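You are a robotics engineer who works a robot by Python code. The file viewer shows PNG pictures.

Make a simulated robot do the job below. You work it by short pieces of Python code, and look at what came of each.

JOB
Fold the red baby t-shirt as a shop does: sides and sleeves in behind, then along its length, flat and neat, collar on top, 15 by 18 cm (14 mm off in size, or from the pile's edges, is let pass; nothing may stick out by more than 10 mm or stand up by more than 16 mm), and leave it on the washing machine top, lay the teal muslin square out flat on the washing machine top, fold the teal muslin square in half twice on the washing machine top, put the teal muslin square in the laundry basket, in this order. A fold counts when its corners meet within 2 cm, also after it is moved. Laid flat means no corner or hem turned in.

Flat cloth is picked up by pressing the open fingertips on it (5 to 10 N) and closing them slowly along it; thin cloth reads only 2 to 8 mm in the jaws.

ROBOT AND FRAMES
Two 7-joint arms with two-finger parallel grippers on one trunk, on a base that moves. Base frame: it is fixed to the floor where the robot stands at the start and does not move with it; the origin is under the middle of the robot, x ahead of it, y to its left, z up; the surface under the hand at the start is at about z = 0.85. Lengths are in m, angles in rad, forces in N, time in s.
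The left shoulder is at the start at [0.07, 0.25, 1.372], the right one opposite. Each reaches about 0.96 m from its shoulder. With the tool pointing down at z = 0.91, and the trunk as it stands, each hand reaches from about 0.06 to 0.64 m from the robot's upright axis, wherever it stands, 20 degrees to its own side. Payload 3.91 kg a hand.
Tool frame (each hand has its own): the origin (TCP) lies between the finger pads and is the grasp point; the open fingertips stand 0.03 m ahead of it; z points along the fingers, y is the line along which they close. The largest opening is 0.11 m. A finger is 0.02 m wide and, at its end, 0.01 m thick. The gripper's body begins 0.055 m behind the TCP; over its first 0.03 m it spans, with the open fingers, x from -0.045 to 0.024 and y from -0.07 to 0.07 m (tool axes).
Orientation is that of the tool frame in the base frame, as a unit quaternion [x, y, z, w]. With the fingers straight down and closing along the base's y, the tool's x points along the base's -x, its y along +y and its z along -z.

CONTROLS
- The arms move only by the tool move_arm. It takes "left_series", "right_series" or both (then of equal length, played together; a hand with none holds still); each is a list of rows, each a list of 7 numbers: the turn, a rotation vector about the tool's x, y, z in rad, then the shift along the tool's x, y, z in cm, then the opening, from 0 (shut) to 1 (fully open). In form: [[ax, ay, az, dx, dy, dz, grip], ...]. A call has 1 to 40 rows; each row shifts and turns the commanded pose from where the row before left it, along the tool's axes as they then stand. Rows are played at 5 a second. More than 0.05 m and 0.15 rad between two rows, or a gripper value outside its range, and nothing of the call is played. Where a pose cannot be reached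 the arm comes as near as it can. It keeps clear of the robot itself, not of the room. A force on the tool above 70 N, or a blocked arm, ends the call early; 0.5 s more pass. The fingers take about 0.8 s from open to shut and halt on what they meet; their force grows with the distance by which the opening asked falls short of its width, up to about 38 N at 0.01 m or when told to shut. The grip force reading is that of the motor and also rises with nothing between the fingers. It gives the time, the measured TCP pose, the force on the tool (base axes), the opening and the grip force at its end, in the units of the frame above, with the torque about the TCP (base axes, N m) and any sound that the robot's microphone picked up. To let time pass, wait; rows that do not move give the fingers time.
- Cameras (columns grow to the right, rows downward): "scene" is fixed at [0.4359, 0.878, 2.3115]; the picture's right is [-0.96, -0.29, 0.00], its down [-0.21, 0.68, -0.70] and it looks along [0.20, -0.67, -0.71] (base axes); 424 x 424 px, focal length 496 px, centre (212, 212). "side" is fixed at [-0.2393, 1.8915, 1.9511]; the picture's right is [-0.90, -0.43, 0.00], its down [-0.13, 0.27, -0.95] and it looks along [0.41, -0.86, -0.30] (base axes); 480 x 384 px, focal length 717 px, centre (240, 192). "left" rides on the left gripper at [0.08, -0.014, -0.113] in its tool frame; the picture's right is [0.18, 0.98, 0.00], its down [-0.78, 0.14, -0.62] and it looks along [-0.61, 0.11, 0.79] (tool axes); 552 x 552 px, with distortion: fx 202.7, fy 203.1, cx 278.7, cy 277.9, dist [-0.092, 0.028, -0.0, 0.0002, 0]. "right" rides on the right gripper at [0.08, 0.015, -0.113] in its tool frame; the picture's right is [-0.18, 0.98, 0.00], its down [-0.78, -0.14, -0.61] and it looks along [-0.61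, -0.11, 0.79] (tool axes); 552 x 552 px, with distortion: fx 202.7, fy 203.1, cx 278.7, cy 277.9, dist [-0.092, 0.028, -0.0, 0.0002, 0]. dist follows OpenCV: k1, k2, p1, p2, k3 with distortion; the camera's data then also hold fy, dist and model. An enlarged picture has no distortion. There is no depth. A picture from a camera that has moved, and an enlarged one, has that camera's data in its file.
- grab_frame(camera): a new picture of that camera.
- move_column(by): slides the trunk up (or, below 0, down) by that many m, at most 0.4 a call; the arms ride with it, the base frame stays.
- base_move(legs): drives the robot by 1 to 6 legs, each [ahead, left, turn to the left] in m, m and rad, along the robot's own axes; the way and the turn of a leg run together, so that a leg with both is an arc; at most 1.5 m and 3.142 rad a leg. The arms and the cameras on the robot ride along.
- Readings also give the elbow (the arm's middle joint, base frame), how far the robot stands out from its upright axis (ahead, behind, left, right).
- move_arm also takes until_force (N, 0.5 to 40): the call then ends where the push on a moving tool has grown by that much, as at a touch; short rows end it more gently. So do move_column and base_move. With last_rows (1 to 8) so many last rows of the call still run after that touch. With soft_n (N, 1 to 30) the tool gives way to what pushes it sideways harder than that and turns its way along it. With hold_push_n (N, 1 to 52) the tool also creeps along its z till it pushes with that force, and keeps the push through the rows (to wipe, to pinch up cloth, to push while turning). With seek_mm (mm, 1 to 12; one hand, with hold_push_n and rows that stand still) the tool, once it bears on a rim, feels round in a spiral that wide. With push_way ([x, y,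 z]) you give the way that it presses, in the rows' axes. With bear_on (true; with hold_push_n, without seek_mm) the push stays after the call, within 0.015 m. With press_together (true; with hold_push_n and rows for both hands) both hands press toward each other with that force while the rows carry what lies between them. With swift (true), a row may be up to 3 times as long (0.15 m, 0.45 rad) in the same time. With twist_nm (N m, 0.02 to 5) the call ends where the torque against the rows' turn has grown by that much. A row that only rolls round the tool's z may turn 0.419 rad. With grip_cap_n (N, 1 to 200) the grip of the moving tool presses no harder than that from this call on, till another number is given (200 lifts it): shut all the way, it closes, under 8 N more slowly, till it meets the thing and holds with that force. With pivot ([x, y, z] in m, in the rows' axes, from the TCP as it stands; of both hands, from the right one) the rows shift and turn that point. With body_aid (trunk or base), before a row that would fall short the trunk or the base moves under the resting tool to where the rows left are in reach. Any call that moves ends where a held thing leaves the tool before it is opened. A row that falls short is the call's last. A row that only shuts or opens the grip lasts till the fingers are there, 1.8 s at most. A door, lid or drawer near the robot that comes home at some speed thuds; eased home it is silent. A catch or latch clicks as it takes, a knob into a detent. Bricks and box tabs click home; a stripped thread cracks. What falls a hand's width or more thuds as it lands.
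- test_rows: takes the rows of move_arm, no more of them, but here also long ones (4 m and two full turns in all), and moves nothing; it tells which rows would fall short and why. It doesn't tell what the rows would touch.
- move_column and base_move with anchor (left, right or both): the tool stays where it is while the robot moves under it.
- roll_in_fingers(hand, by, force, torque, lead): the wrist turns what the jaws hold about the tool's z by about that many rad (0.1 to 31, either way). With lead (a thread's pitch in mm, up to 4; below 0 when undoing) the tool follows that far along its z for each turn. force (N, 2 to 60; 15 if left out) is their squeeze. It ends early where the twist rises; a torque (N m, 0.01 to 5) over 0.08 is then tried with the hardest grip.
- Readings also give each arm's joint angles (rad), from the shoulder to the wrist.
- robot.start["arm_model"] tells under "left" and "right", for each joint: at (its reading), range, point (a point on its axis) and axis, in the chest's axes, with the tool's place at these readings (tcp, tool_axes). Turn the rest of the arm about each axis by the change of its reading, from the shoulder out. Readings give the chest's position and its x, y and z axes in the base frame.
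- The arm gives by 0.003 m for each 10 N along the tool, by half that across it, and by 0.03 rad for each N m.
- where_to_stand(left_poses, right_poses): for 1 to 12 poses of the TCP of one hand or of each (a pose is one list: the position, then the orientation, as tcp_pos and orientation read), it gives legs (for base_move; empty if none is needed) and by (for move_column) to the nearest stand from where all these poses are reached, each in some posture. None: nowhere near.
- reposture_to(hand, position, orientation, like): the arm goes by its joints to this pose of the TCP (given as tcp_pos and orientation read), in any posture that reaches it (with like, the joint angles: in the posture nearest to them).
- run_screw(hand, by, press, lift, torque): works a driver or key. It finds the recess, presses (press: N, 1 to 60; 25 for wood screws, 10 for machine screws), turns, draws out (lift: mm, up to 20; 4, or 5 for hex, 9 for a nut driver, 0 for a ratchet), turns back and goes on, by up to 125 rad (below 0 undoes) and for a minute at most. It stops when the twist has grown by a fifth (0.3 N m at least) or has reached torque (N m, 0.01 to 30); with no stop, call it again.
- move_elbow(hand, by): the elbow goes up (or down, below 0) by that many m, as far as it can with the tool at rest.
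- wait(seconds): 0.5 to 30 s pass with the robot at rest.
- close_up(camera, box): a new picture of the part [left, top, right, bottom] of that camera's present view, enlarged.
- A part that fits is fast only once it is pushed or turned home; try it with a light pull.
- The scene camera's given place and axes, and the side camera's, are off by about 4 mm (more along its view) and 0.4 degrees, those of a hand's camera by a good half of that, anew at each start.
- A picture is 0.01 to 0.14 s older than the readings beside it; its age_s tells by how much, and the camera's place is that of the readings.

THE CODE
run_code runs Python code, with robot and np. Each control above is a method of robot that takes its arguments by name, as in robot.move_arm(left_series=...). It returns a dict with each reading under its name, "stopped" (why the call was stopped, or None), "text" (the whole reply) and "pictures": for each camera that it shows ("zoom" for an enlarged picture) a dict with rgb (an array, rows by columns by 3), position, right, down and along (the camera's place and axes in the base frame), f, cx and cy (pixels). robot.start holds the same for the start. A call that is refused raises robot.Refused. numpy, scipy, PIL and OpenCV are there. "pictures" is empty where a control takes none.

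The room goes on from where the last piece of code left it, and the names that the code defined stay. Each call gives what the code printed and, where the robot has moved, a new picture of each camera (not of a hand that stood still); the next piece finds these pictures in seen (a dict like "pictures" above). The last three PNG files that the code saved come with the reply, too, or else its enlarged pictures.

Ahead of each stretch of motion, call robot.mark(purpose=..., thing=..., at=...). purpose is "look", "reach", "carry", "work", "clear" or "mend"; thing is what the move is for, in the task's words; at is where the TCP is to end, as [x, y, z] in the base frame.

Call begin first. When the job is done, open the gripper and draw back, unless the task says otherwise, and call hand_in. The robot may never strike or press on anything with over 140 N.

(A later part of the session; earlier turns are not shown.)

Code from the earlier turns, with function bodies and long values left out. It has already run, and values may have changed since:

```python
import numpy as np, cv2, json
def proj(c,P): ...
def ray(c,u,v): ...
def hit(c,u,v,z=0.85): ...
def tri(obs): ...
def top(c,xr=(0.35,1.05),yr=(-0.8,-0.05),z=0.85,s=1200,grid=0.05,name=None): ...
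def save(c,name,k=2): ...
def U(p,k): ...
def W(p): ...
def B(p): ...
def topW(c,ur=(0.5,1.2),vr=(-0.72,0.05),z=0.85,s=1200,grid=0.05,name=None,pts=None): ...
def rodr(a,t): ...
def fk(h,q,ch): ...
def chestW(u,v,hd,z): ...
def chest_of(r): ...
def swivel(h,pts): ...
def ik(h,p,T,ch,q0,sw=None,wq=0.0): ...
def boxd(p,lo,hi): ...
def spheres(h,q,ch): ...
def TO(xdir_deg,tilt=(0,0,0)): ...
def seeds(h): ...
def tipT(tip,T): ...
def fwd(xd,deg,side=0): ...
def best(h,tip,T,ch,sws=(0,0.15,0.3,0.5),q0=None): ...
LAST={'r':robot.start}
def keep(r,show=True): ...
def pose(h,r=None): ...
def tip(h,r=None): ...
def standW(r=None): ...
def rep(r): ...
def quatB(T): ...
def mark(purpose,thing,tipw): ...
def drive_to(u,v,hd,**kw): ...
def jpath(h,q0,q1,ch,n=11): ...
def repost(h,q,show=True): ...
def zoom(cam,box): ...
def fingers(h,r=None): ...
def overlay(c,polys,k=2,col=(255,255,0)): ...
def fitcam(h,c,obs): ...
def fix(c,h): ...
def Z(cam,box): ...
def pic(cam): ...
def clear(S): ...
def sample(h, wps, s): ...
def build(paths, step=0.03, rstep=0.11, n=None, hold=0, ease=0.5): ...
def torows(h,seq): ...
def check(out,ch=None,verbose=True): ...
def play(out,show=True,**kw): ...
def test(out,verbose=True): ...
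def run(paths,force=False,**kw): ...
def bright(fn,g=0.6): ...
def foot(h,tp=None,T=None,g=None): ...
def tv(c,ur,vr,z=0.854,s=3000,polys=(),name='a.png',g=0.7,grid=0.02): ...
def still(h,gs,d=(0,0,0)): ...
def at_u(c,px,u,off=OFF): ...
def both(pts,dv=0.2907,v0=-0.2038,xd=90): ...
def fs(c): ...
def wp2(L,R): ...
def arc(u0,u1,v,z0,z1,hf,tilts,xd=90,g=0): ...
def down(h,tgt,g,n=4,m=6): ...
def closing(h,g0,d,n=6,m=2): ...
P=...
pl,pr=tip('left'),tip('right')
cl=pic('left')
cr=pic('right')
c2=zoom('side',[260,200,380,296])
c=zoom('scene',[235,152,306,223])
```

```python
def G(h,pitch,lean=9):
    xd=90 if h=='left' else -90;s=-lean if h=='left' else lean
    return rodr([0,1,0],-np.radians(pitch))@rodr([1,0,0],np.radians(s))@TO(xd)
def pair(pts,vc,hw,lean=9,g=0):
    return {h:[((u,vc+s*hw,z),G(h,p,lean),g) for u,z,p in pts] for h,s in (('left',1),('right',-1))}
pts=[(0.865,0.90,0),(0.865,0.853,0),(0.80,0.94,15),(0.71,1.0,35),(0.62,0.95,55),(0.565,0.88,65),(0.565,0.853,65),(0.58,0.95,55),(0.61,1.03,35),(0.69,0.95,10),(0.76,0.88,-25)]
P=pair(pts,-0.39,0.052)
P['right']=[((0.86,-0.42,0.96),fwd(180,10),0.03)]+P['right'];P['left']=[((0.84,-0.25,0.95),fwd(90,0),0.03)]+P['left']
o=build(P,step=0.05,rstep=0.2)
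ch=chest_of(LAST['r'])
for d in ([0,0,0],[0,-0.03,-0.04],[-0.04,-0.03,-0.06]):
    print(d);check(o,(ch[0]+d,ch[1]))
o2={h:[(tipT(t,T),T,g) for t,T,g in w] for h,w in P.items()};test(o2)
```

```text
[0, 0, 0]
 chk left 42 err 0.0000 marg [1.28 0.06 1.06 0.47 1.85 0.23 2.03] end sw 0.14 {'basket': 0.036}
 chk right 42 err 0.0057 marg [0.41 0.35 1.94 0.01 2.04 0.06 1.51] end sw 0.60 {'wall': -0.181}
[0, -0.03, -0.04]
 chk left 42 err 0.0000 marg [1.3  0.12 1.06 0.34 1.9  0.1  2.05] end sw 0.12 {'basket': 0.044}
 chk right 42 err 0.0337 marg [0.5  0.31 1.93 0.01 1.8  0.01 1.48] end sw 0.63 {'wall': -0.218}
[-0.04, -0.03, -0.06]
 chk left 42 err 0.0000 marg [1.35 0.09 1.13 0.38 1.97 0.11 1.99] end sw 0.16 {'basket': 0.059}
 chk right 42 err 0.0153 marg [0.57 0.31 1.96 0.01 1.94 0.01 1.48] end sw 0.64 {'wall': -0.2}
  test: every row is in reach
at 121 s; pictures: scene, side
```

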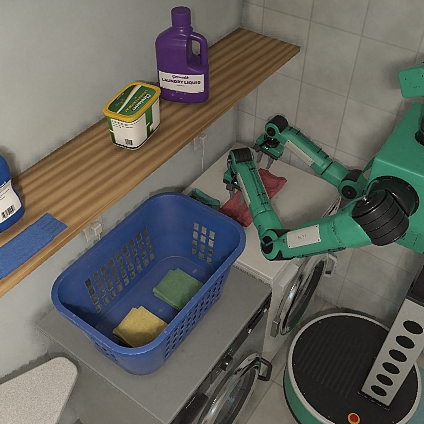

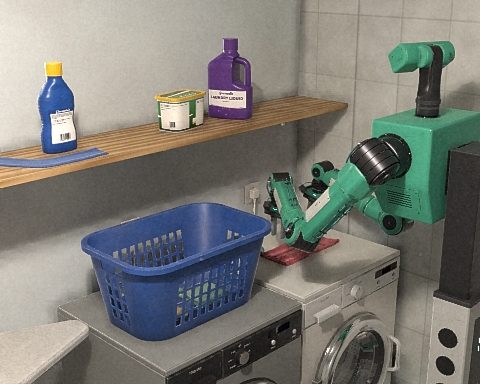

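```python
LEAN={'left':11,'right':0}
def pair(pts,vc,hw,g=0):
    return {h:[((u,vc+s*hw,z),G(h,p,LEAN[h]),g) for u,z,p in pts] for h,s in (('left',1),('right',-1))}
def trace(o,ch,h,every=3):
    q=np.array(LAST['r'][h+'_joint angles'])
    for i,(p,T,g) in enumerate(o[h]):
        q,e=ik(h,p,T,ch,q,wq=0.002)
        if i%every==0: print(h,(p+0.03*T[:,2]).round(3),q.round(2),'e%.3f'%e,'elb',fk(h,q,ch)[2][3].round(2))
pts=[(0.865,0.90,0),(0.865,0.853,0),(0.80,0.94,15),(0.71,1.0,35),(0.62,0.95,55),(0.565,0.88,62),(0.565,0.853,62),(0.60,0.95,45),(0.64,1.03,28),(0.72,0.95,5),(0.79,0.88,-22)]
P=pair(pts,-0.40,0.052)
P['right']=[((0.86,-0.45,0.96),fwd(180,10),0.03)]+P['right'];P['left']=[((0.84,-0.25,0.95),fwd(90,0),0.03)]+P['left']
o=build(P,step=0.05,rstep=0.2)
for d in ([0,0,0],[0,0,0.04]):
    print(d);check(o,(ch[0]+d,ch[1]))
trace(o,ch,'right')
o2={h:[(tipT(t,T),T,g) for t,T,g in w] for h,w in P.items()};test(o2)
```

```text
[0, 0, 0]
 chk left 41 err 0.0000 marg [1.26 0.03 1.11 0.46 1.9  0.22 2.  ] end sw 0.18 {'basket': 0.036}
 chk right 41 err 0.0000 marg [0.68 0.35 1.82 0.06 1.77 0.13 1.52] end sw 0.79 {'wall': -0.216}
[0, 0, 0.04]
 chk left 41 err 0.0028 marg [1.4  0.01 0.92 0.15 1.73 0.32 1.93] end sw 0.78 {'basket': 0.044}
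 chk right 41 err 0.0000 marg [0.67 0.35 1.82 0.13 1.67 0.22 1.52] end sw 0.79 {'wall': -0.21}
right [ 0.874 -0.446  0.955] [ 0.46 -0.05  0.03  1.5  -0.06 -1.75  1.48] e0.000 elb [ 0.48 -0.45  1.05]
right [ 0.869 -0.447  0.958] [ 0.45  0.02 -0.05  1.52  0.04 -1.77  1.23] e0.000 elb [ 0.48 -0.47  1.05]
right [ 0.864 -0.448  0.959] [ 0.45  0.12 -0.15  1.53  0.15 -1.78  0.9 ] e0.000 elb [ 0.48 -0.51  1.05]
right [ 0.86 -0.45  0.96] [ 0.47  0.22 -0.27  1.54  0.28 -1.77  0.52] e0.000 elb [ 0.48 -0.55  1.06]
right [ 0.86  -0.451  0.958] [ 0.52  0.32 -0.39  1.51  0.44 -1.74  0.07] e0.000 elb [ 0.49 -0.58  1.08]
right [ 0.863 -0.451  0.942] [ 0.59  0.38 -0.52  1.42  0.59 -1.7  -0.45] e0.000 elb [ 0.51 -0.61  1.1 ]
right [ 0.865 -0.452  0.906] [ 0.66  0.41 -0.67  1.29  0.68 -1.63 -1.02] e0.000 elb [ 0.53 -0.61  1.12]
right [ 0.814 -0.452  0.925] [ 0.48  0.54 -0.66  1.67  0.58 -1.55 -0.94] e0.000 elb [ 0.46 -0.66  1.1 ]
right [ 0.687 -0.452  0.995] [ 0.04  0.77 -0.62  2.3   0.08 -1.35 -0.62] e0.000 elb [ 0.32 -0.74  1.11]
right [ 0.569 -0.452  0.897] [-0.47  0.74 -0.7   2.14 -0.95 -0.89 -0.07] e0.000 elb [ 0.17 -0.73  1.12]
right [ 0.595 -0.452  0.937] [-0.27  0.84 -0.74  2.31 -0.4  -1.12 -0.35] e0.000 elb [ 0.23 -0.76  1.13]
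right [ 0.653 -0.452  1.025] [ 0.19  0.79 -0.61  2.37  0.45 -1.67 -0.64] e0.000 elb [ 0.36 -0.74  1.12]
right [ 0.728 -0.452  0.942] [ 0.41  0.61 -0.64  1.85  0.71 -1.75 -0.85] e0.000 elb [ 0.44 -0.68  1.1 ]
right [ 0.778 -0.452  0.892] [ 0.61  0.43 -0.69  1.33  0.83 -1.86 -1.04] e0.000 elb [ 0.51 -0.62  1.11]
  test: every row is in reach
at 121 s; pictures: scene, side
```

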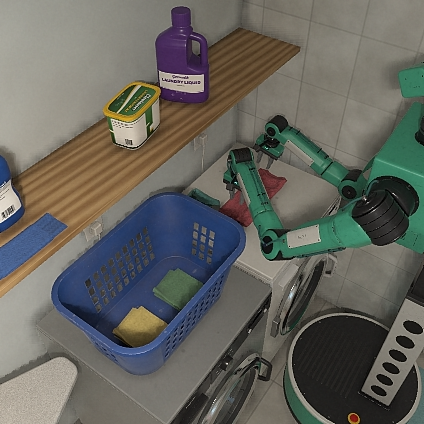

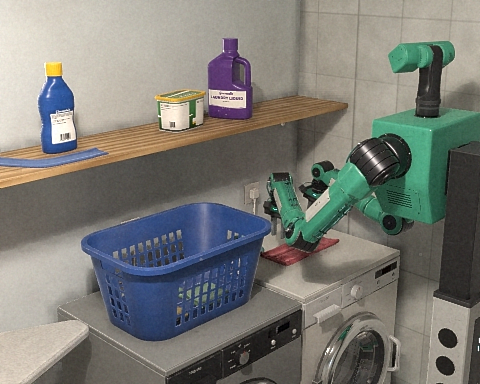

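```python
mark('reach','red baby t-shirt',(0.855,-0.335,0.86))
P={'left':[((0.76,-0.15,0.945),G('left',10,5),0.034),((0.66,-0.09,0.92),G('left',22,11),0.03),((0.63,-0.08,0.91),G('left',25,11),0.03),((0.63,-0.08,0.91),G('left',25,11),0.03)],
   'right':[((0.885,-0.42,0.945),fwd(115,10),0.05),((0.885,-0.37,0.93),fwd(165,7),0.07),((0.87,-0.34,0.91),fwd(220,3),0.085),((0.855,-0.335,0.89),fwd(270,0),0.088)]}
r=run(P,step=0.025,rstep=0.115)
```

```text
chk left 34 err 0.0000 marg [1.11 0.4  1.87 0.36 2.47 0.22 2.09] end sw 0.56 {'basket': 0.026}
 chk right 34 err 0.0000 marg [1.61 0.34 1.8  1.03 2.26 0.26 1.48] end sw 0.69 {'wall': 0.009}
NOT PLAYED
at 121 s; pictures: scene, side
```

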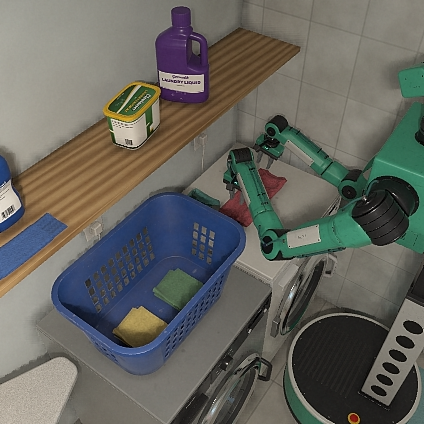

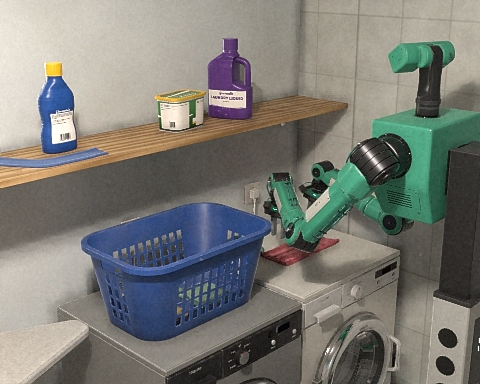

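```python
r=run({h:w[:3] for h,w in P.items()},step=0.025,rstep=0.115)
if r:
    keep(robot.move_elbow(hand='right',by=-0.05))
    r=run({'right':[((0.855,-0.335,0.885),fwd(270,0),0.088)]},step=0.025,rstep=0.115)
    c2=zoom('scene',[215,150,321,256]);tv(fs(c2),(0.68,1.0),(-0.58,-0.14),z=0.858,s=2200,polys=foot('right'),name='a.png')
    cr=pic('right');tv(cr,(0.72,1.0),(-0.56,-0.2),z=0.861,s=2200,polys=foot('right'),name='b.png')
```

```text
chk left 24 err 0.0000 marg [1.11 0.4  1.87 0.36 2.47 0.22 2.09] end sw 0.56 {'basket': 0.026}
 chk right 24 err 0.0000 marg [1.61 0.34 1.99 1.03 2.44 0.26 1.49] end sw 0.49 {'wall': 0.036}
t 126.9 stopped None stand [ 0.2101 -0.2248  0.0236  1.4014]
  left tip [ 0.6293 -0.08    0.9086] z [ 0.41 -0.18 -0.89] x [ 0.08  0.98 -0.17] F [-0.   0.6  0.2] gap 0.031 gf 0.1
     q [-0.04  0.5  -0.64  2.15  0.22 -1.34 -0.83] elb [0.269 0.211 1.045] sw 0.56 {'basket': 0.064}
  right tip [ 0.8712 -0.3403  0.9101] z [ 0.05 -0.   -1.  ] x [-0.77 -0.64 -0.04] F [-0.6 -0.   0. ] gap 0.085 gf 0.2
     q [ 0.63  0.15 -0.58  1.26  0.41 -1.69 -0.18] elb [ 0.532 -0.515  1.09 ] sw 0.49 {'wall': 0.037}
t 128.0 stopped None stand [ 0.2101 -0.2248  0.0236  1.4012]
  left tip [ 0.6293 -0.0805  0.9087] z [ 0.42 -0.19 -0.89] x [ 0.08  0.98 -0.18] F [-0.1  0.5  0.3] gap 0.031 gf 0.1
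     q [-0.04  0.5  -0.64  2.15  0.22 -1.33 -0.83] elb [0.268 0.212 1.045] sw 0.56 {'basket': 0.063}
  right tip [ 0.8703 -0.3409  0.9098] z [ 0.05 -0.   -1.  ] x [-0.76 -0.64 -0.04] F [-0.1  0.4  0.4] gap 0.085 gf 0.0
     q [ 0.56  0.04 -0.38  1.26  0.22 -1.73 -0.32] elb [ 0.514 -0.473  1.074] sw 0.26 {'wall': 0.078}
 chk right 10 err 0.0000 marg [1.73 0.45 1.98 1.17 2.44 0.29 1.94] end sw 0.48 {'wall': 0.043}
t 130.3 stopped None stand [ 0.2101 -0.2248  0.0236  1.4012]
  left tip [ 0.6292 -0.0807  0.9089] z [ 0.42 -0.19 -0.89] x [ 0.08  0.98 -0.18] F [0.2 0.4 0.6] gap 0.031 gf 0.1
     q [-0.04  0.5  -0.64  2.15  0.22 -1.33 -0.83] elb [0.268 0.212 1.045] sw 0.56 {'basket': 0.063}
  right tip [ 0.8554 -0.3349  0.8853] z [-0.    0.01 -1.  ] x [-0.   -1.   -0.01] F [-0.3  0.2  0.6] gap 0.0882 gf 0.0
     q [ 0.61  0.14 -0.58  1.22  0.43 -1.68 -1.06] elb [ 0.526 -0.511  1.085] sw 0.48 {'wall': 0.041}
at 130 s; pictures: scene, right, left, side, a.png, b.png
```

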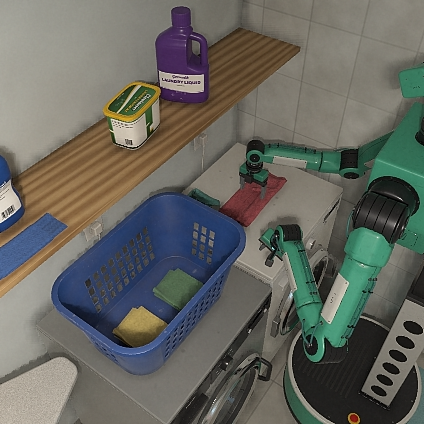

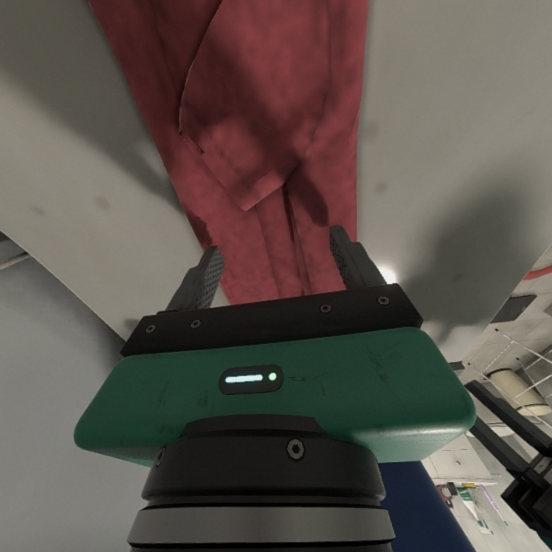

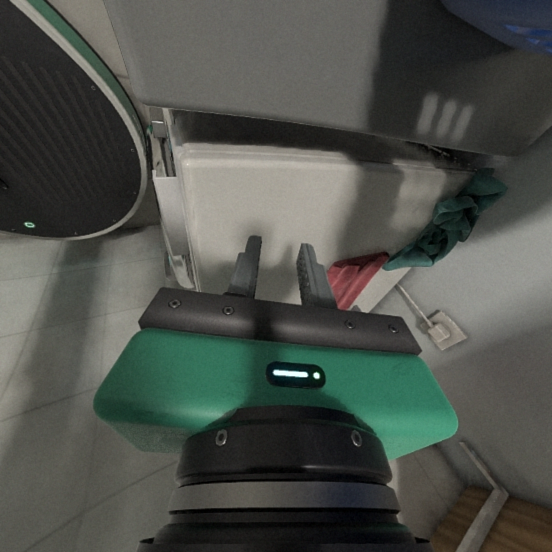

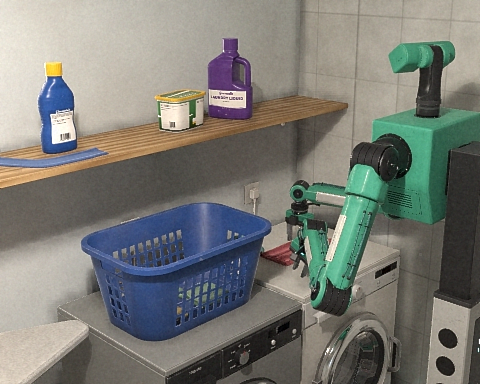

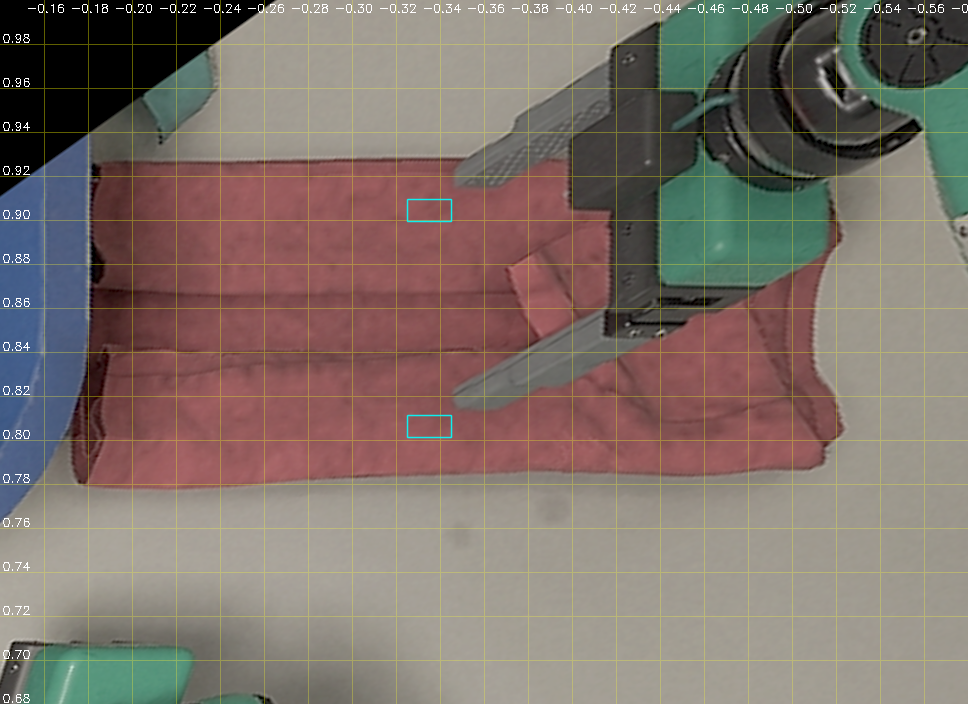

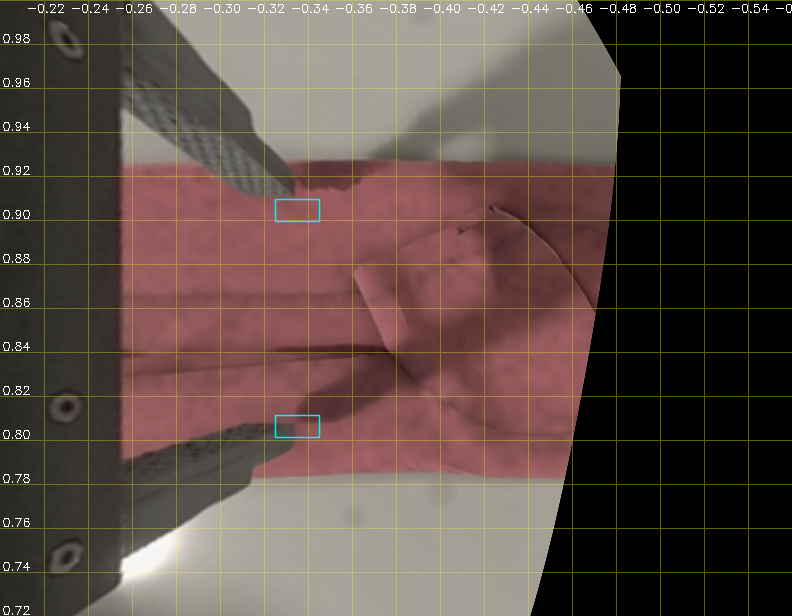

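```python
run({'right':[((0.855,-0.335,0.866),fwd(270,0),0.088)]},step=0.012,show=False)
play({'right':still('right',[0.088]*6)},hold_push_n=4)
z=tip('right')[2]
mark('work','red baby t-shirt',(0.716,-0.40,z))
r=run({'right':[((0.815,-0.355,z),fwd(262,0),0.088),((0.785,-0.38,z),fwd(238,0),0.088)]},step=0.012,rstep=0.06,hold_push_n=4)
c2=zoom('scene',[215,150,335,270]);tv(fs(c2),(0.55,1.0),(-0.62,-0.14),z=0.858,s=1800,polys=foot('right'),name='a.png');
```

```text
chk right 2 err 0.0000 marg [1.76 0.53 1.97 1.13 2.43 0.36 1.93] end sw 0.48 {'wall': 0.043}
t 132.6 stopped None stand [ 0.2101 -0.2248  0.0236  1.4011]
  left tip [ 0.629  -0.0805  0.9089] z [ 0.42 -0.19 -0.89] x [ 0.08  0.98 -0.18] F [0.3 0.5 0.2] gap 0.031 gf 0.1
     q [-0.04  0.5  -0.64  2.15  0.22 -1.33 -0.83] elb [0.268 0.212 1.045] sw 0.56 {'basket': 0.064}
  right tip [ 0.855  -0.3344  0.8605] z [ 0.01  0.   -1.  ] x [-0. -1. -0.] F [-0.5  0.   3.2] gap 0.0879 gf 0.1
     q [ 0.6   0.13 -0.6   1.17  0.42 -1.61 -1.06] elb [ 0.523 -0.506  1.082] sw 0.49 {'wall': 0.044}
 chk right 13 err 0.0000 marg [1.53 0.54 1.97 1.06 2.45 0.28 1.95] end sw 0.37 {'wall': 0.018}
t 135.6 stopped None stand [ 0.2101 -0.2248  0.0236  1.401 ]
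  left tip [ 0.6293 -0.0805  0.9088] z [ 0.42 -0.19 -0.89] x [ 0.08  0.98 -0.18] F [0.2 0.7 0.4] gap 0.031 gf 0.0
     q [-0.04  0.5  -0.64  2.15  0.22 -1.33 -0.83] elb [0.269 0.212 1.045] sw 0.56 {'basket': 0.064}
  right tip [ 0.7851 -0.3808  0.8599] z [-0.01 -0.   -1.  ] x [-0.53 -0.85  0.01] F [0.1 1.3 3.2] gap 0.0882 gf 0.0
     q [ 0.38  0.18 -0.44  1.46  0.32 -1.74 -0.57] elb [ 0.448 -0.532  1.041] sw 0.38 {'wall': 0.019}
at 136 s; pictures: scene, right, side, a.png
```

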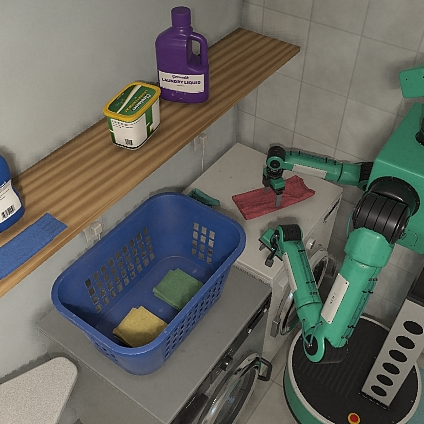

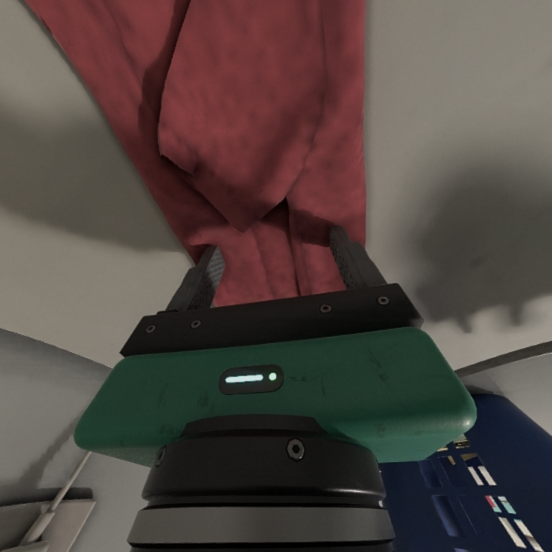

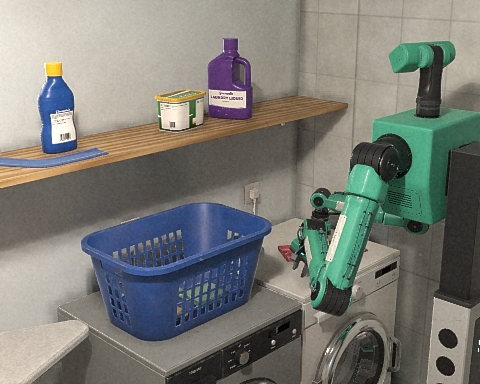

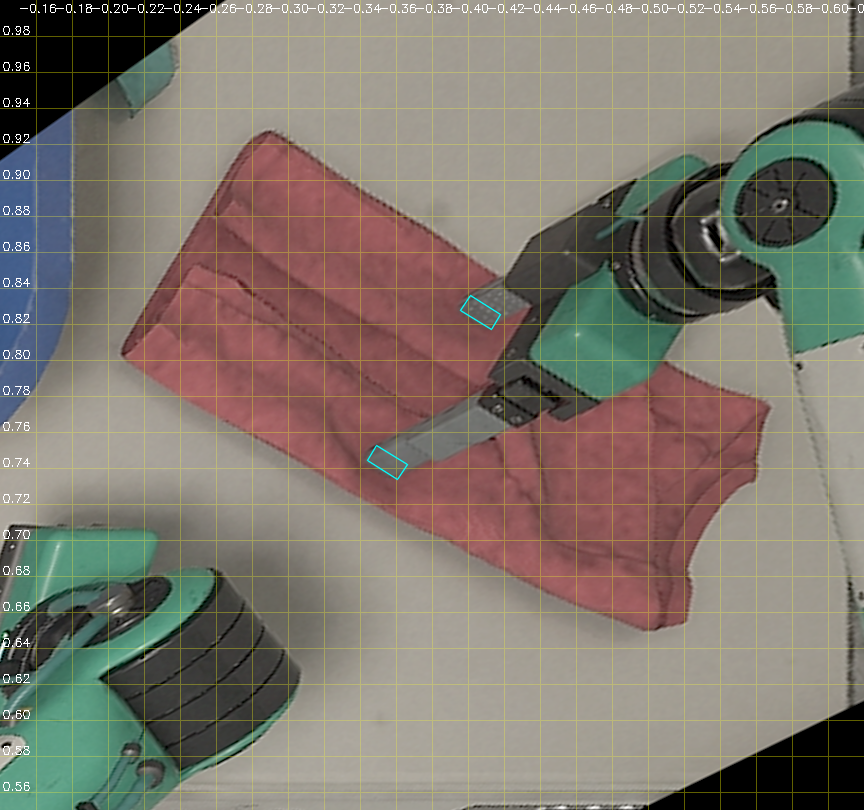

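```python
z=tip('right')[2]
r=run({'right':[((0.778,-0.393,z),fwd(210,0),0.088),((0.765,-0.40,z),fwd(178,0),0.088),((0.718,-0.40,z),fwd(178,0),0.088)]},step=0.012,rstep=0.06,hold_push_n=4)
c2=zoom('scene',[225,160,345,280]);tv(fs(c2),(0.5,0.95),(-0.56,-0.24),z=0.858,s=2200,polys=foot('right'),name='a.png');
```

```text
chk right 26 err 0.0000 marg [1.3  0.42 2.13 0.84 2.55 0.19 2.45] end sw 0.07 {'wall': 0.021}
t 141.3 stopped None stand [ 0.2101 -0.2248  0.0236  1.4009]
  left tip [ 0.629  -0.0804  0.9089] z [ 0.42 -0.19 -0.89] x [ 0.08  0.98 -0.18] F [0.2 0.5 0.5] gap 0.031 gf 0.0
     q [-0.04  0.5  -0.64  2.15  0.22 -1.33 -0.83] elb [0.269 0.211 1.045] sw 0.57 {'basket': 0.063}
  right tip [ 0.7182 -0.4     0.8599] z [ 0.01  0.01 -1.  ] x [-1.    0.03 -0.01] F [1.5 0.5 4.6] gap 0.0879 gf 0.1
     q [ 0.14  0.03 -0.18  1.69  0.06 -1.81  0.25] elb [ 0.36  -0.479  1.008] sw 0.07 {'wall': 0.073}
at 141 s; pictures: scene, right, side, a.png
```

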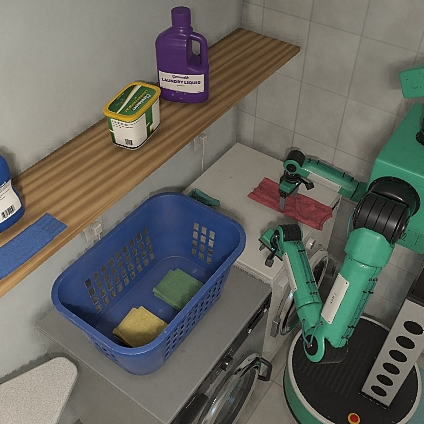

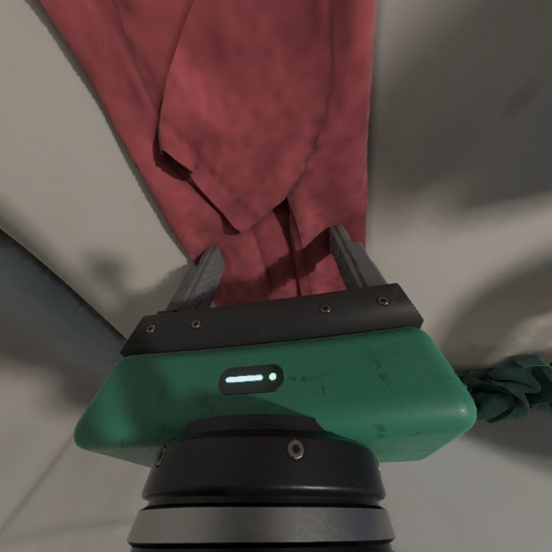

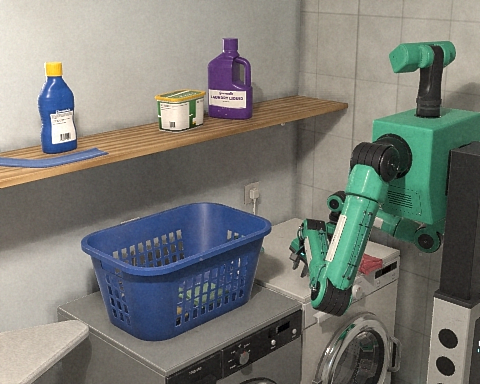

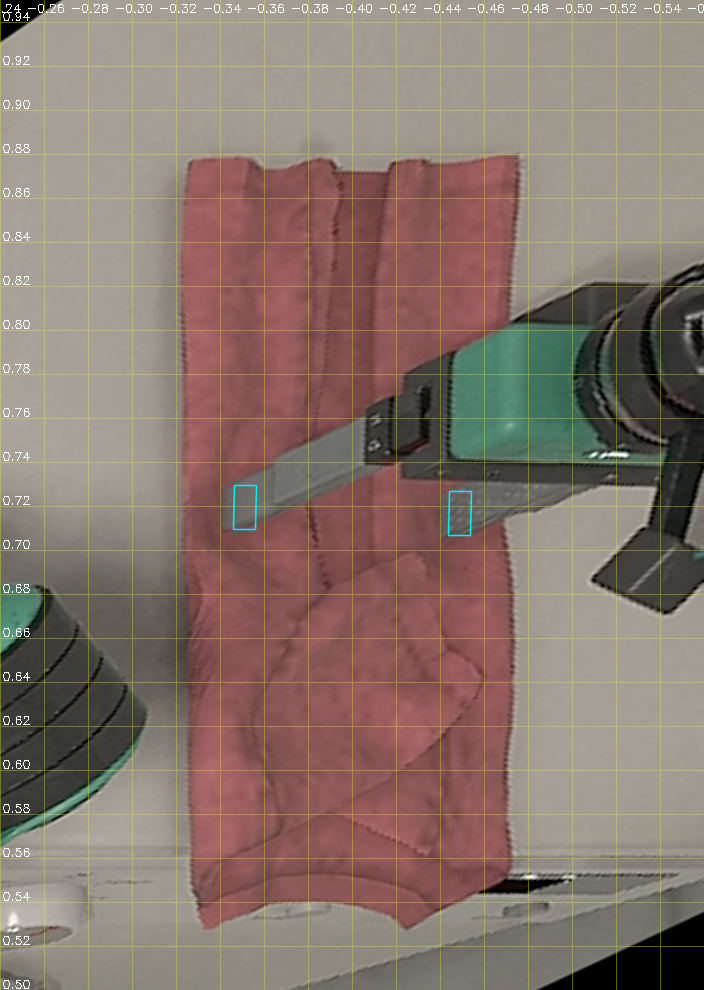

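```python
mark('reach','red baby t-shirt',(0.852,-0.452,0.86))
r=run({'right':[((0.722,-0.399,0.885),fwd(180,1),0.088),((0.78,-0.385,0.915),fwd(220,3),0.06),((0.825,-0.385,0.915),fwd(270,0),0.034)]},step=0.025,rstep=0.115)
if r:
    keep(robot.move_elbow(hand='right',by=-0.08))
    c2=zoom('scene',[225,160,345,280]);tv(fs(c2),(0.5,0.95),(-0.56,-0.24),z=0.858,s=2200,name='a.png')
    cr=pic('right');tv(cr,(0.5,0.95),(-0.56,-0.24),z=0.861,s=2200,name='b.png')
```

```text
chk right 18 err 0.0000 marg [1.31 0.44 2.01 0.78 2.37 0.12 1.95] end sw 0.55 {'wall': -0.009}
NOT PLAYED
at 141 s; pictures: scene, side
```

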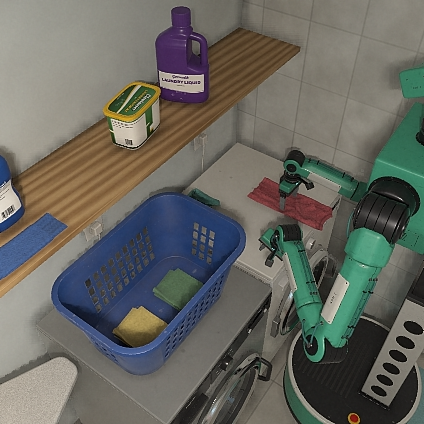

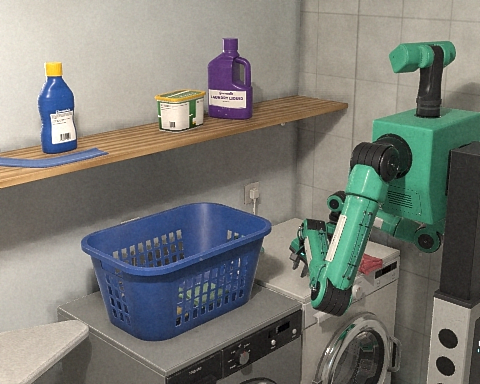

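```python
r=run({'right':[((0.722,-0.399,0.885),fwd(180,1),0.088),((0.765,-0.39,0.91),fwd(222,3),0.06)]},step=0.025,rstep=0.115)
if r:
    keep(robot.move_elbow(hand='right',by=-0.08))
    r=run({'right':[((0.81,-0.415,0.915),fwd(250,2),0.045),((0.845,-0.43,0.905),fwd(270,0),0.032)]},step=0.025,rstep=0.115)
if r:
    keep(robot.move_elbow(hand='right',by=-0.08))
    c2=zoom('scene',[225,160,345,280]);tv(fs(c2),(0.5,0.95),(-0.56,-0.24),z=0.858,s=2200,name='a.png')
    cr=pic('right');tv(cr,(0.5,0.95),(-0.56,-0.24),z=0.861,s=2200,name='b.png')
```

```text
chk right 9 err 0.0000 marg [1.31 0.44 2.2  0.78 2.59 0.13 2.69] end sw 0.32 {'wall': 0.018}
t 143.7 stopped None stand [ 0.2101 -0.2248  0.0236  1.401 ]
  left tip [ 0.6292 -0.0806  0.9089] z [ 0.42 -0.19 -0.89] x [ 0.08  0.98 -0.18] F [0.1 0.6 0.4] gap 0.031 gf 0.0
     q [-0.04  0.5  -0.64  2.15  0.22 -1.33 -0.83] elb [0.269 0.212 1.045] sw 0.56 {'basket': 0.064}
  right tip [ 0.7645 -0.3903  0.9081] z [ 0.04 -0.   -1.  ] x [-0.75 -0.67 -0.03] F [-0.5  0.2  0.1] gap 0.0594 gf 0.1
     q [ 0.31  0.18 -0.37  1.67  0.27 -1.85 -0.3 ] elb [ 0.425 -0.534  1.032] sw 0.32 {'wall': 0.017}
t 144.6 stopped None stand [ 0.2101 -0.2248  0.0236  1.4006]
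  left tip [ 0.6293 -0.0808  0.9089] z [ 0.42 -0.19 -0.89] x [ 0.08  0.98 -0.18] F [-0.3  0.3  0.6] gap 0.031 gf 0.1
     q [-0.04  0.5  -0.64  2.15  0.22 -1.33 -0.83] elb [0.269 0.212 1.045] sw 0.56 {'basket': 0.064}
  right tip [ 0.7649 -0.3898  0.9083] z [ 0.04 -0.   -1.  ] x [-0.75 -0.66 -0.03] F [-0.4  0.2  0.3] gap 0.0594 gf 0.0
     q [ 0.29  0.1  -0.29  1.67  0.17 -1.87 -0.39] elb [ 0.415 -0.503  1.024] sw 0.20 {'wall': 0.048}
 chk right 9 err 0.0000 marg [1.46 0.52 2.13 0.87 2.42 0.14 1.81] end sw 0.49 {'wall': -0.009}
NOT PLAYED
at 145 s; pictures: scene, right, side
```

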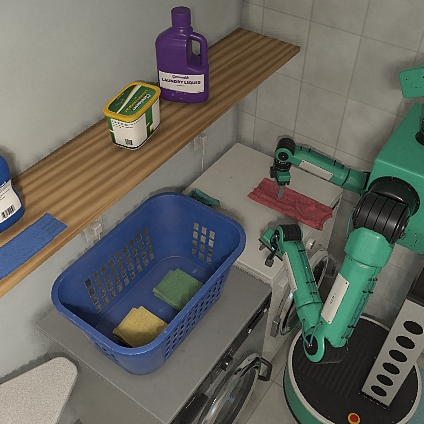

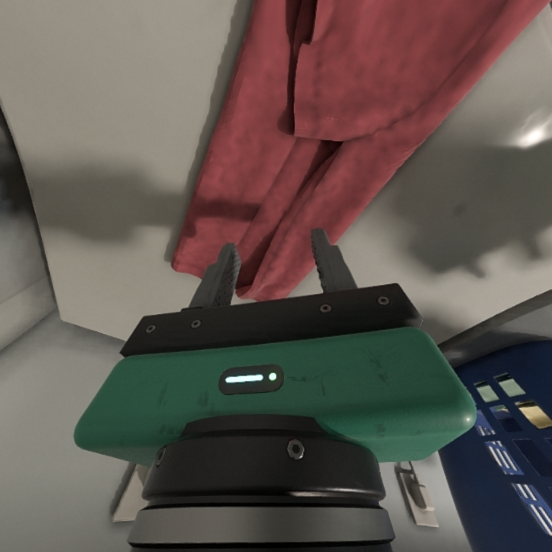

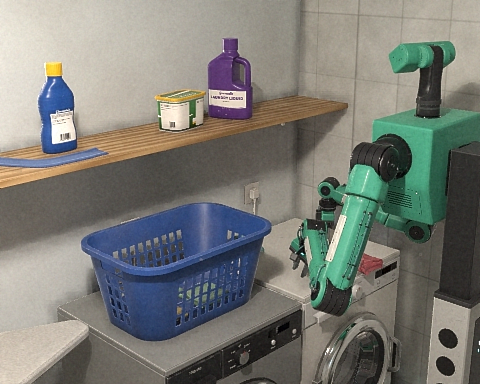

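```python
keep(robot.move_elbow(hand='right',by=-0.01))
r=run({'right':[((0.82,-0.405,0.912),fwd(245,2),0.045),((0.85,-0.425,0.905),fwd(270,0),0.032)]},step=0.025,rstep=0.115)
if r:
    keep(robot.move_elbow(hand='right',by=-0.02))
    c2=zoom('scene',[225,160,345,280]);tv(fs(c2),(0.5,0.95),(-0.56,-0.24),z=0.858,s=2200,name='a.png')
    cr=pic('right');tv(cr,(0.5,0.95),(-0.56,-0.24),z=0.861,s=2200,name='b.png')
```

```text
t 145.4 stopped None stand [ 0.2101 -0.2248  0.0236  1.4013]
  left tip [ 0.6291 -0.08    0.9088] z [ 0.42 -0.19 -0.89] x [ 0.08  0.98 -0.18] F [-0.3  0.5  0.8] gap 0.031 gf 0.1
     q [-0.04  0.5  -0.64  2.15  0.22 -1.33 -0.83] elb [0.268 0.212 1.045] sw 0.56 {'basket': 0.064}
  right tip [ 0.7649 -0.3894  0.9082] z [ 0.04 -0.   -1.  ] x [-0.75 -0.66 -0.03] F [0.1 0.3 0.5] gap 0.0594 gf 0.1
     q [ 0.26 -0.02 -0.16  1.67  0.02 -1.88 -0.53] elb [ 0.406 -0.459  1.02 ] sw 0.03 {}
 chk right 9 err 0.0000 marg [1.44 0.4  2.26 0.89 2.57 0.14 1.72] end sw 0.32 {'wall': 0.028}
t 147.6 stopped None stand [ 0.2101 -0.2248  0.0236  1.4015]
  left tip [ 0.6292 -0.0811  0.909 ] z [ 0.42 -0.19 -0.89] x [ 0.08  0.98 -0.18] F [-0.3  0.2  0.4] gap 0.031 gf 0.0
     q [-0.04  0.5  -0.64  2.15  0.22 -1.33 -0.83] elb [0.268 0.212 1.045] sw 0.56 {'basket': 0.064}
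  right tip [ 0.8502 -0.4263  0.9047] z [ 0.   -0.01 -1.  ] x [ 0.   -1.    0.01] F [-0.4  0.5  0.6] gap 0.0325 gf 0.0
     q [ 0.52  0.18 -0.33  1.34  0.31 -1.78 -1.27] elb [ 0.496 -0.529  1.067] sw 0.34 {'wall': 0.022}
t 148.5 stopped None stand [ 0.2101 -0.2248  0.0236  1.401 ]
  left tip [ 0.6293 -0.0811  0.909 ] z [ 0.42 -0.19 -0.89] x [ 0.08  0.98 -0.18] F [-0.1 -0.1  0.6] gap 0.031 gf 0.1
     q [-0.04  0.5  -0.64  2.15  0.22 -1.33 -0.83] elb [0.268 0.212 1.045] sw 0.56 {'basket': 0.064}
  right tip [ 0.8496 -0.4259  0.9045] z [ 0.   -0.01 -1.  ] x [ 0.   -1.    0.01] F [-0.4  0.4  0.2] gap 0.0325 gf 0.0
     q [ 0.49  0.1  -0.23  1.35  0.2  -1.8  -1.34] elb [ 0.491 -0.504  1.06 ] sw 0.22 {'wall': 0.047}
at 149 s; pictures: scene, right, side, a.png, b.png
```

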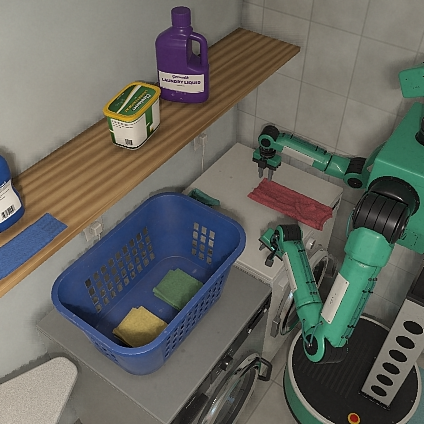

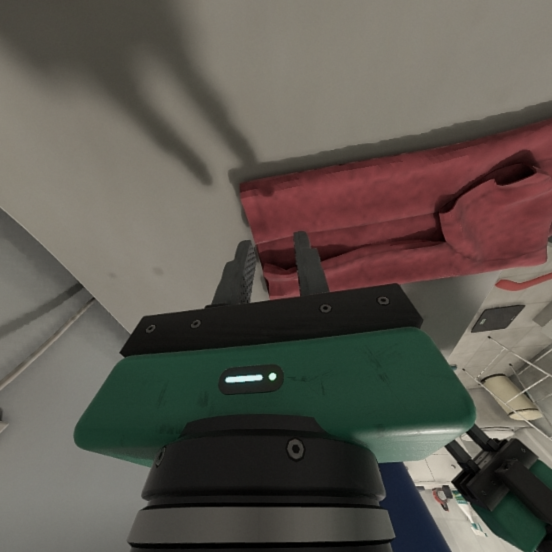

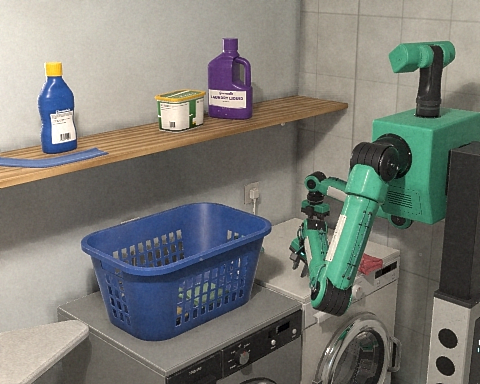

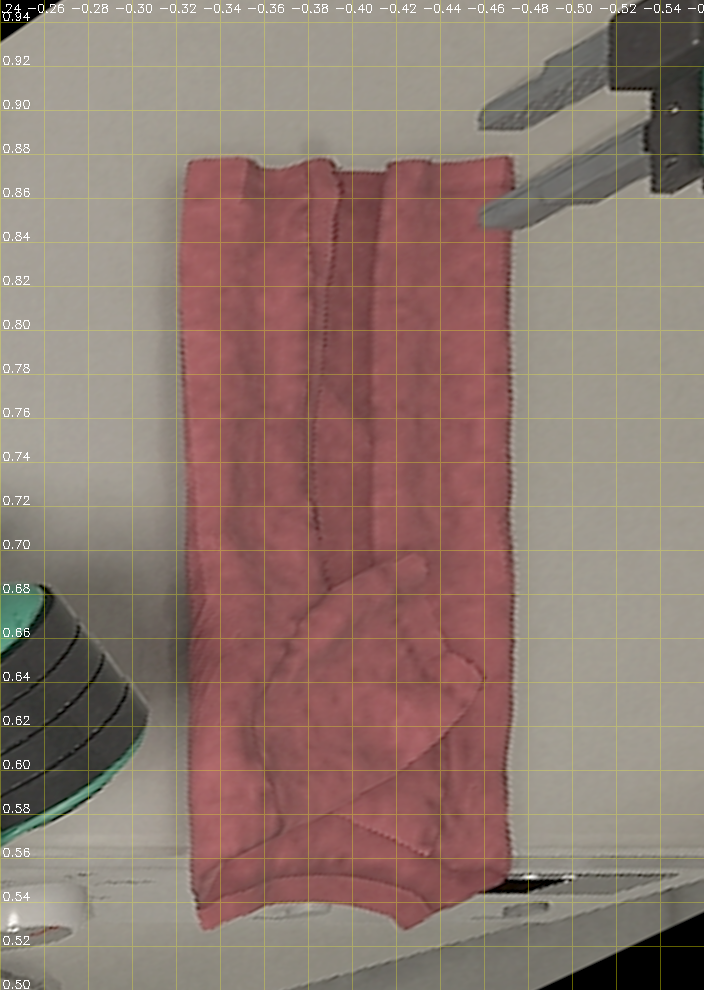

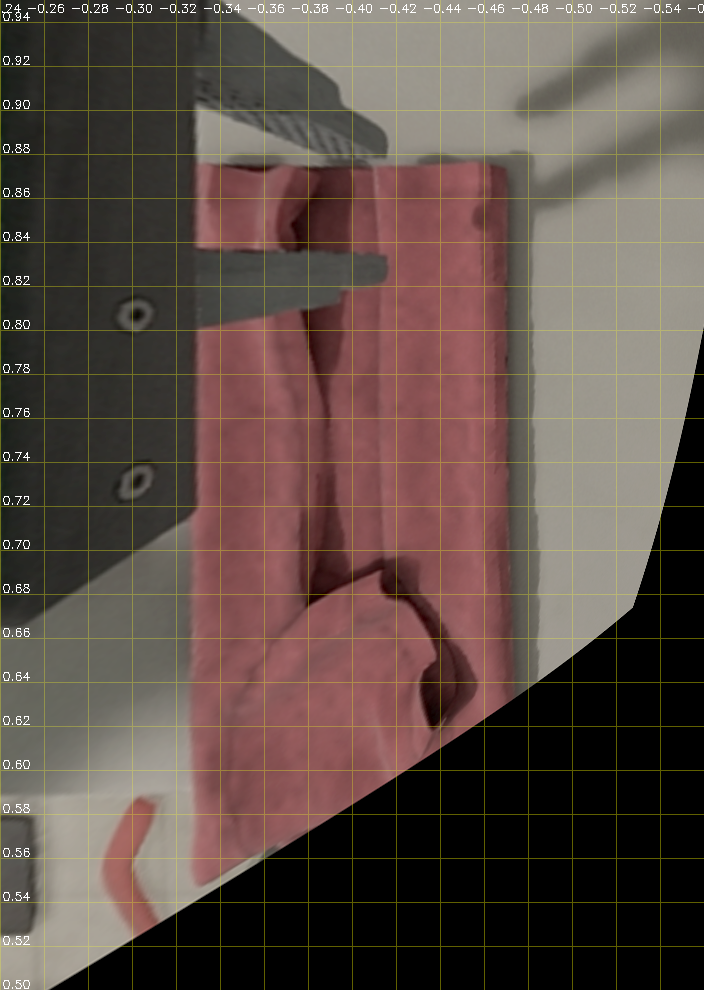

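```python
P={'left':[((0.73,-0.22,0.925),G('left',12,11),0.032),((0.83,-0.335,0.91),G('left',2,11),0.032),((0.844,-0.358,0.885),G('left',0,10),0.032)],
   'right':[((0.85,-0.44,0.90),G('right',0,0),0.032),((0.851,-0.447,0.893),G('right',0,0),0.032),((0.851,-0.449,0.887),G('right',0,0),0.032)]}
r=run(P,step=0.025)
if r:
    keep(robot.move_elbow(hand='right',by=-0.01))
    cl=pic('left');cr=pic('right')
    tv(cl,(0.70,0.92),(-0.46,-0.28),z=0.853,polys=foot('left'),name='a.png');tv(cr,(0.70,0.92),(-0.52,-0.34),z=0.861,polys=foot('right'),name='b.png')
    c2=zoom('side',[280,200,400,296]);save(c2,'c.png',2)
```

```text
chk left 18 err 0.0000 marg [1.15 0.08 1.85 0.39 2.46 0.38 2.07] end sw 0.29 {'basket': 0.06}
 chk right 18 err 0.0000 marg [1.64 0.51 2.34 1.18 2.64 0.21 1.62] end sw 0.24 {'wall': 0.036}
t 153.2 stopped None stand [ 0.2101 -0.2248  0.0236  1.4009]
  left tip [ 0.844  -0.3582  0.8839] z [ 0.   -0.17 -0.99] x [ 0.    0.99 -0.17] F [0.1 0.4 0.2] gap 0.031 gf 0.0
     q [ 0.77 -0.29 -0.74  0.76  0.46 -1.41 -0.9 ] elb [ 0.55  -0.091  1.139] sw 0.36 {}
  right tip [ 0.8513 -0.449   0.8871] z [ 0. -0. -1.] x [ 0. -1.  0.] F [-0.2  0.2  0.6] gap 0.0325 gf 0.1
     q [ 0.48  0.14 -0.22  1.32  0.22 -1.76 -1.37] elb [ 0.486 -0.516  1.059] sw 0.25 {'wall': 0.034}
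t 154.2 stopped None stand [ 0.2101 -0.2248  0.0236  1.4009]
  left tip [ 0.8439 -0.3584  0.8837] z [ 0.   -0.17 -0.99] x [ 0.    0.99 -0.17] F [ 0.3 -0.1  0. ] gap 0.031 gf 0.1
     q [ 0.77 -0.29 -0.74  0.76  0.46 -1.41 -0.9 ] elb [ 0.549 -0.091  1.14 ] sw 0.36 {}
  right tip [ 0.8511 -0.449   0.887 ] z [-0.  0. -1.] x [ 0. -1. -0.] F [-0.2  0.2  0.3] gap 0.0325 gf 0.0
     q [ 0.47  0.02 -0.05  1.31  0.04 -1.78 -1.5 ] elb [ 0.482 -0.473  1.053] sw 0.04 {'wall': 0.066}
at 154 s; pictures: scene, right, left, side, a.png, b.png, c.png
```

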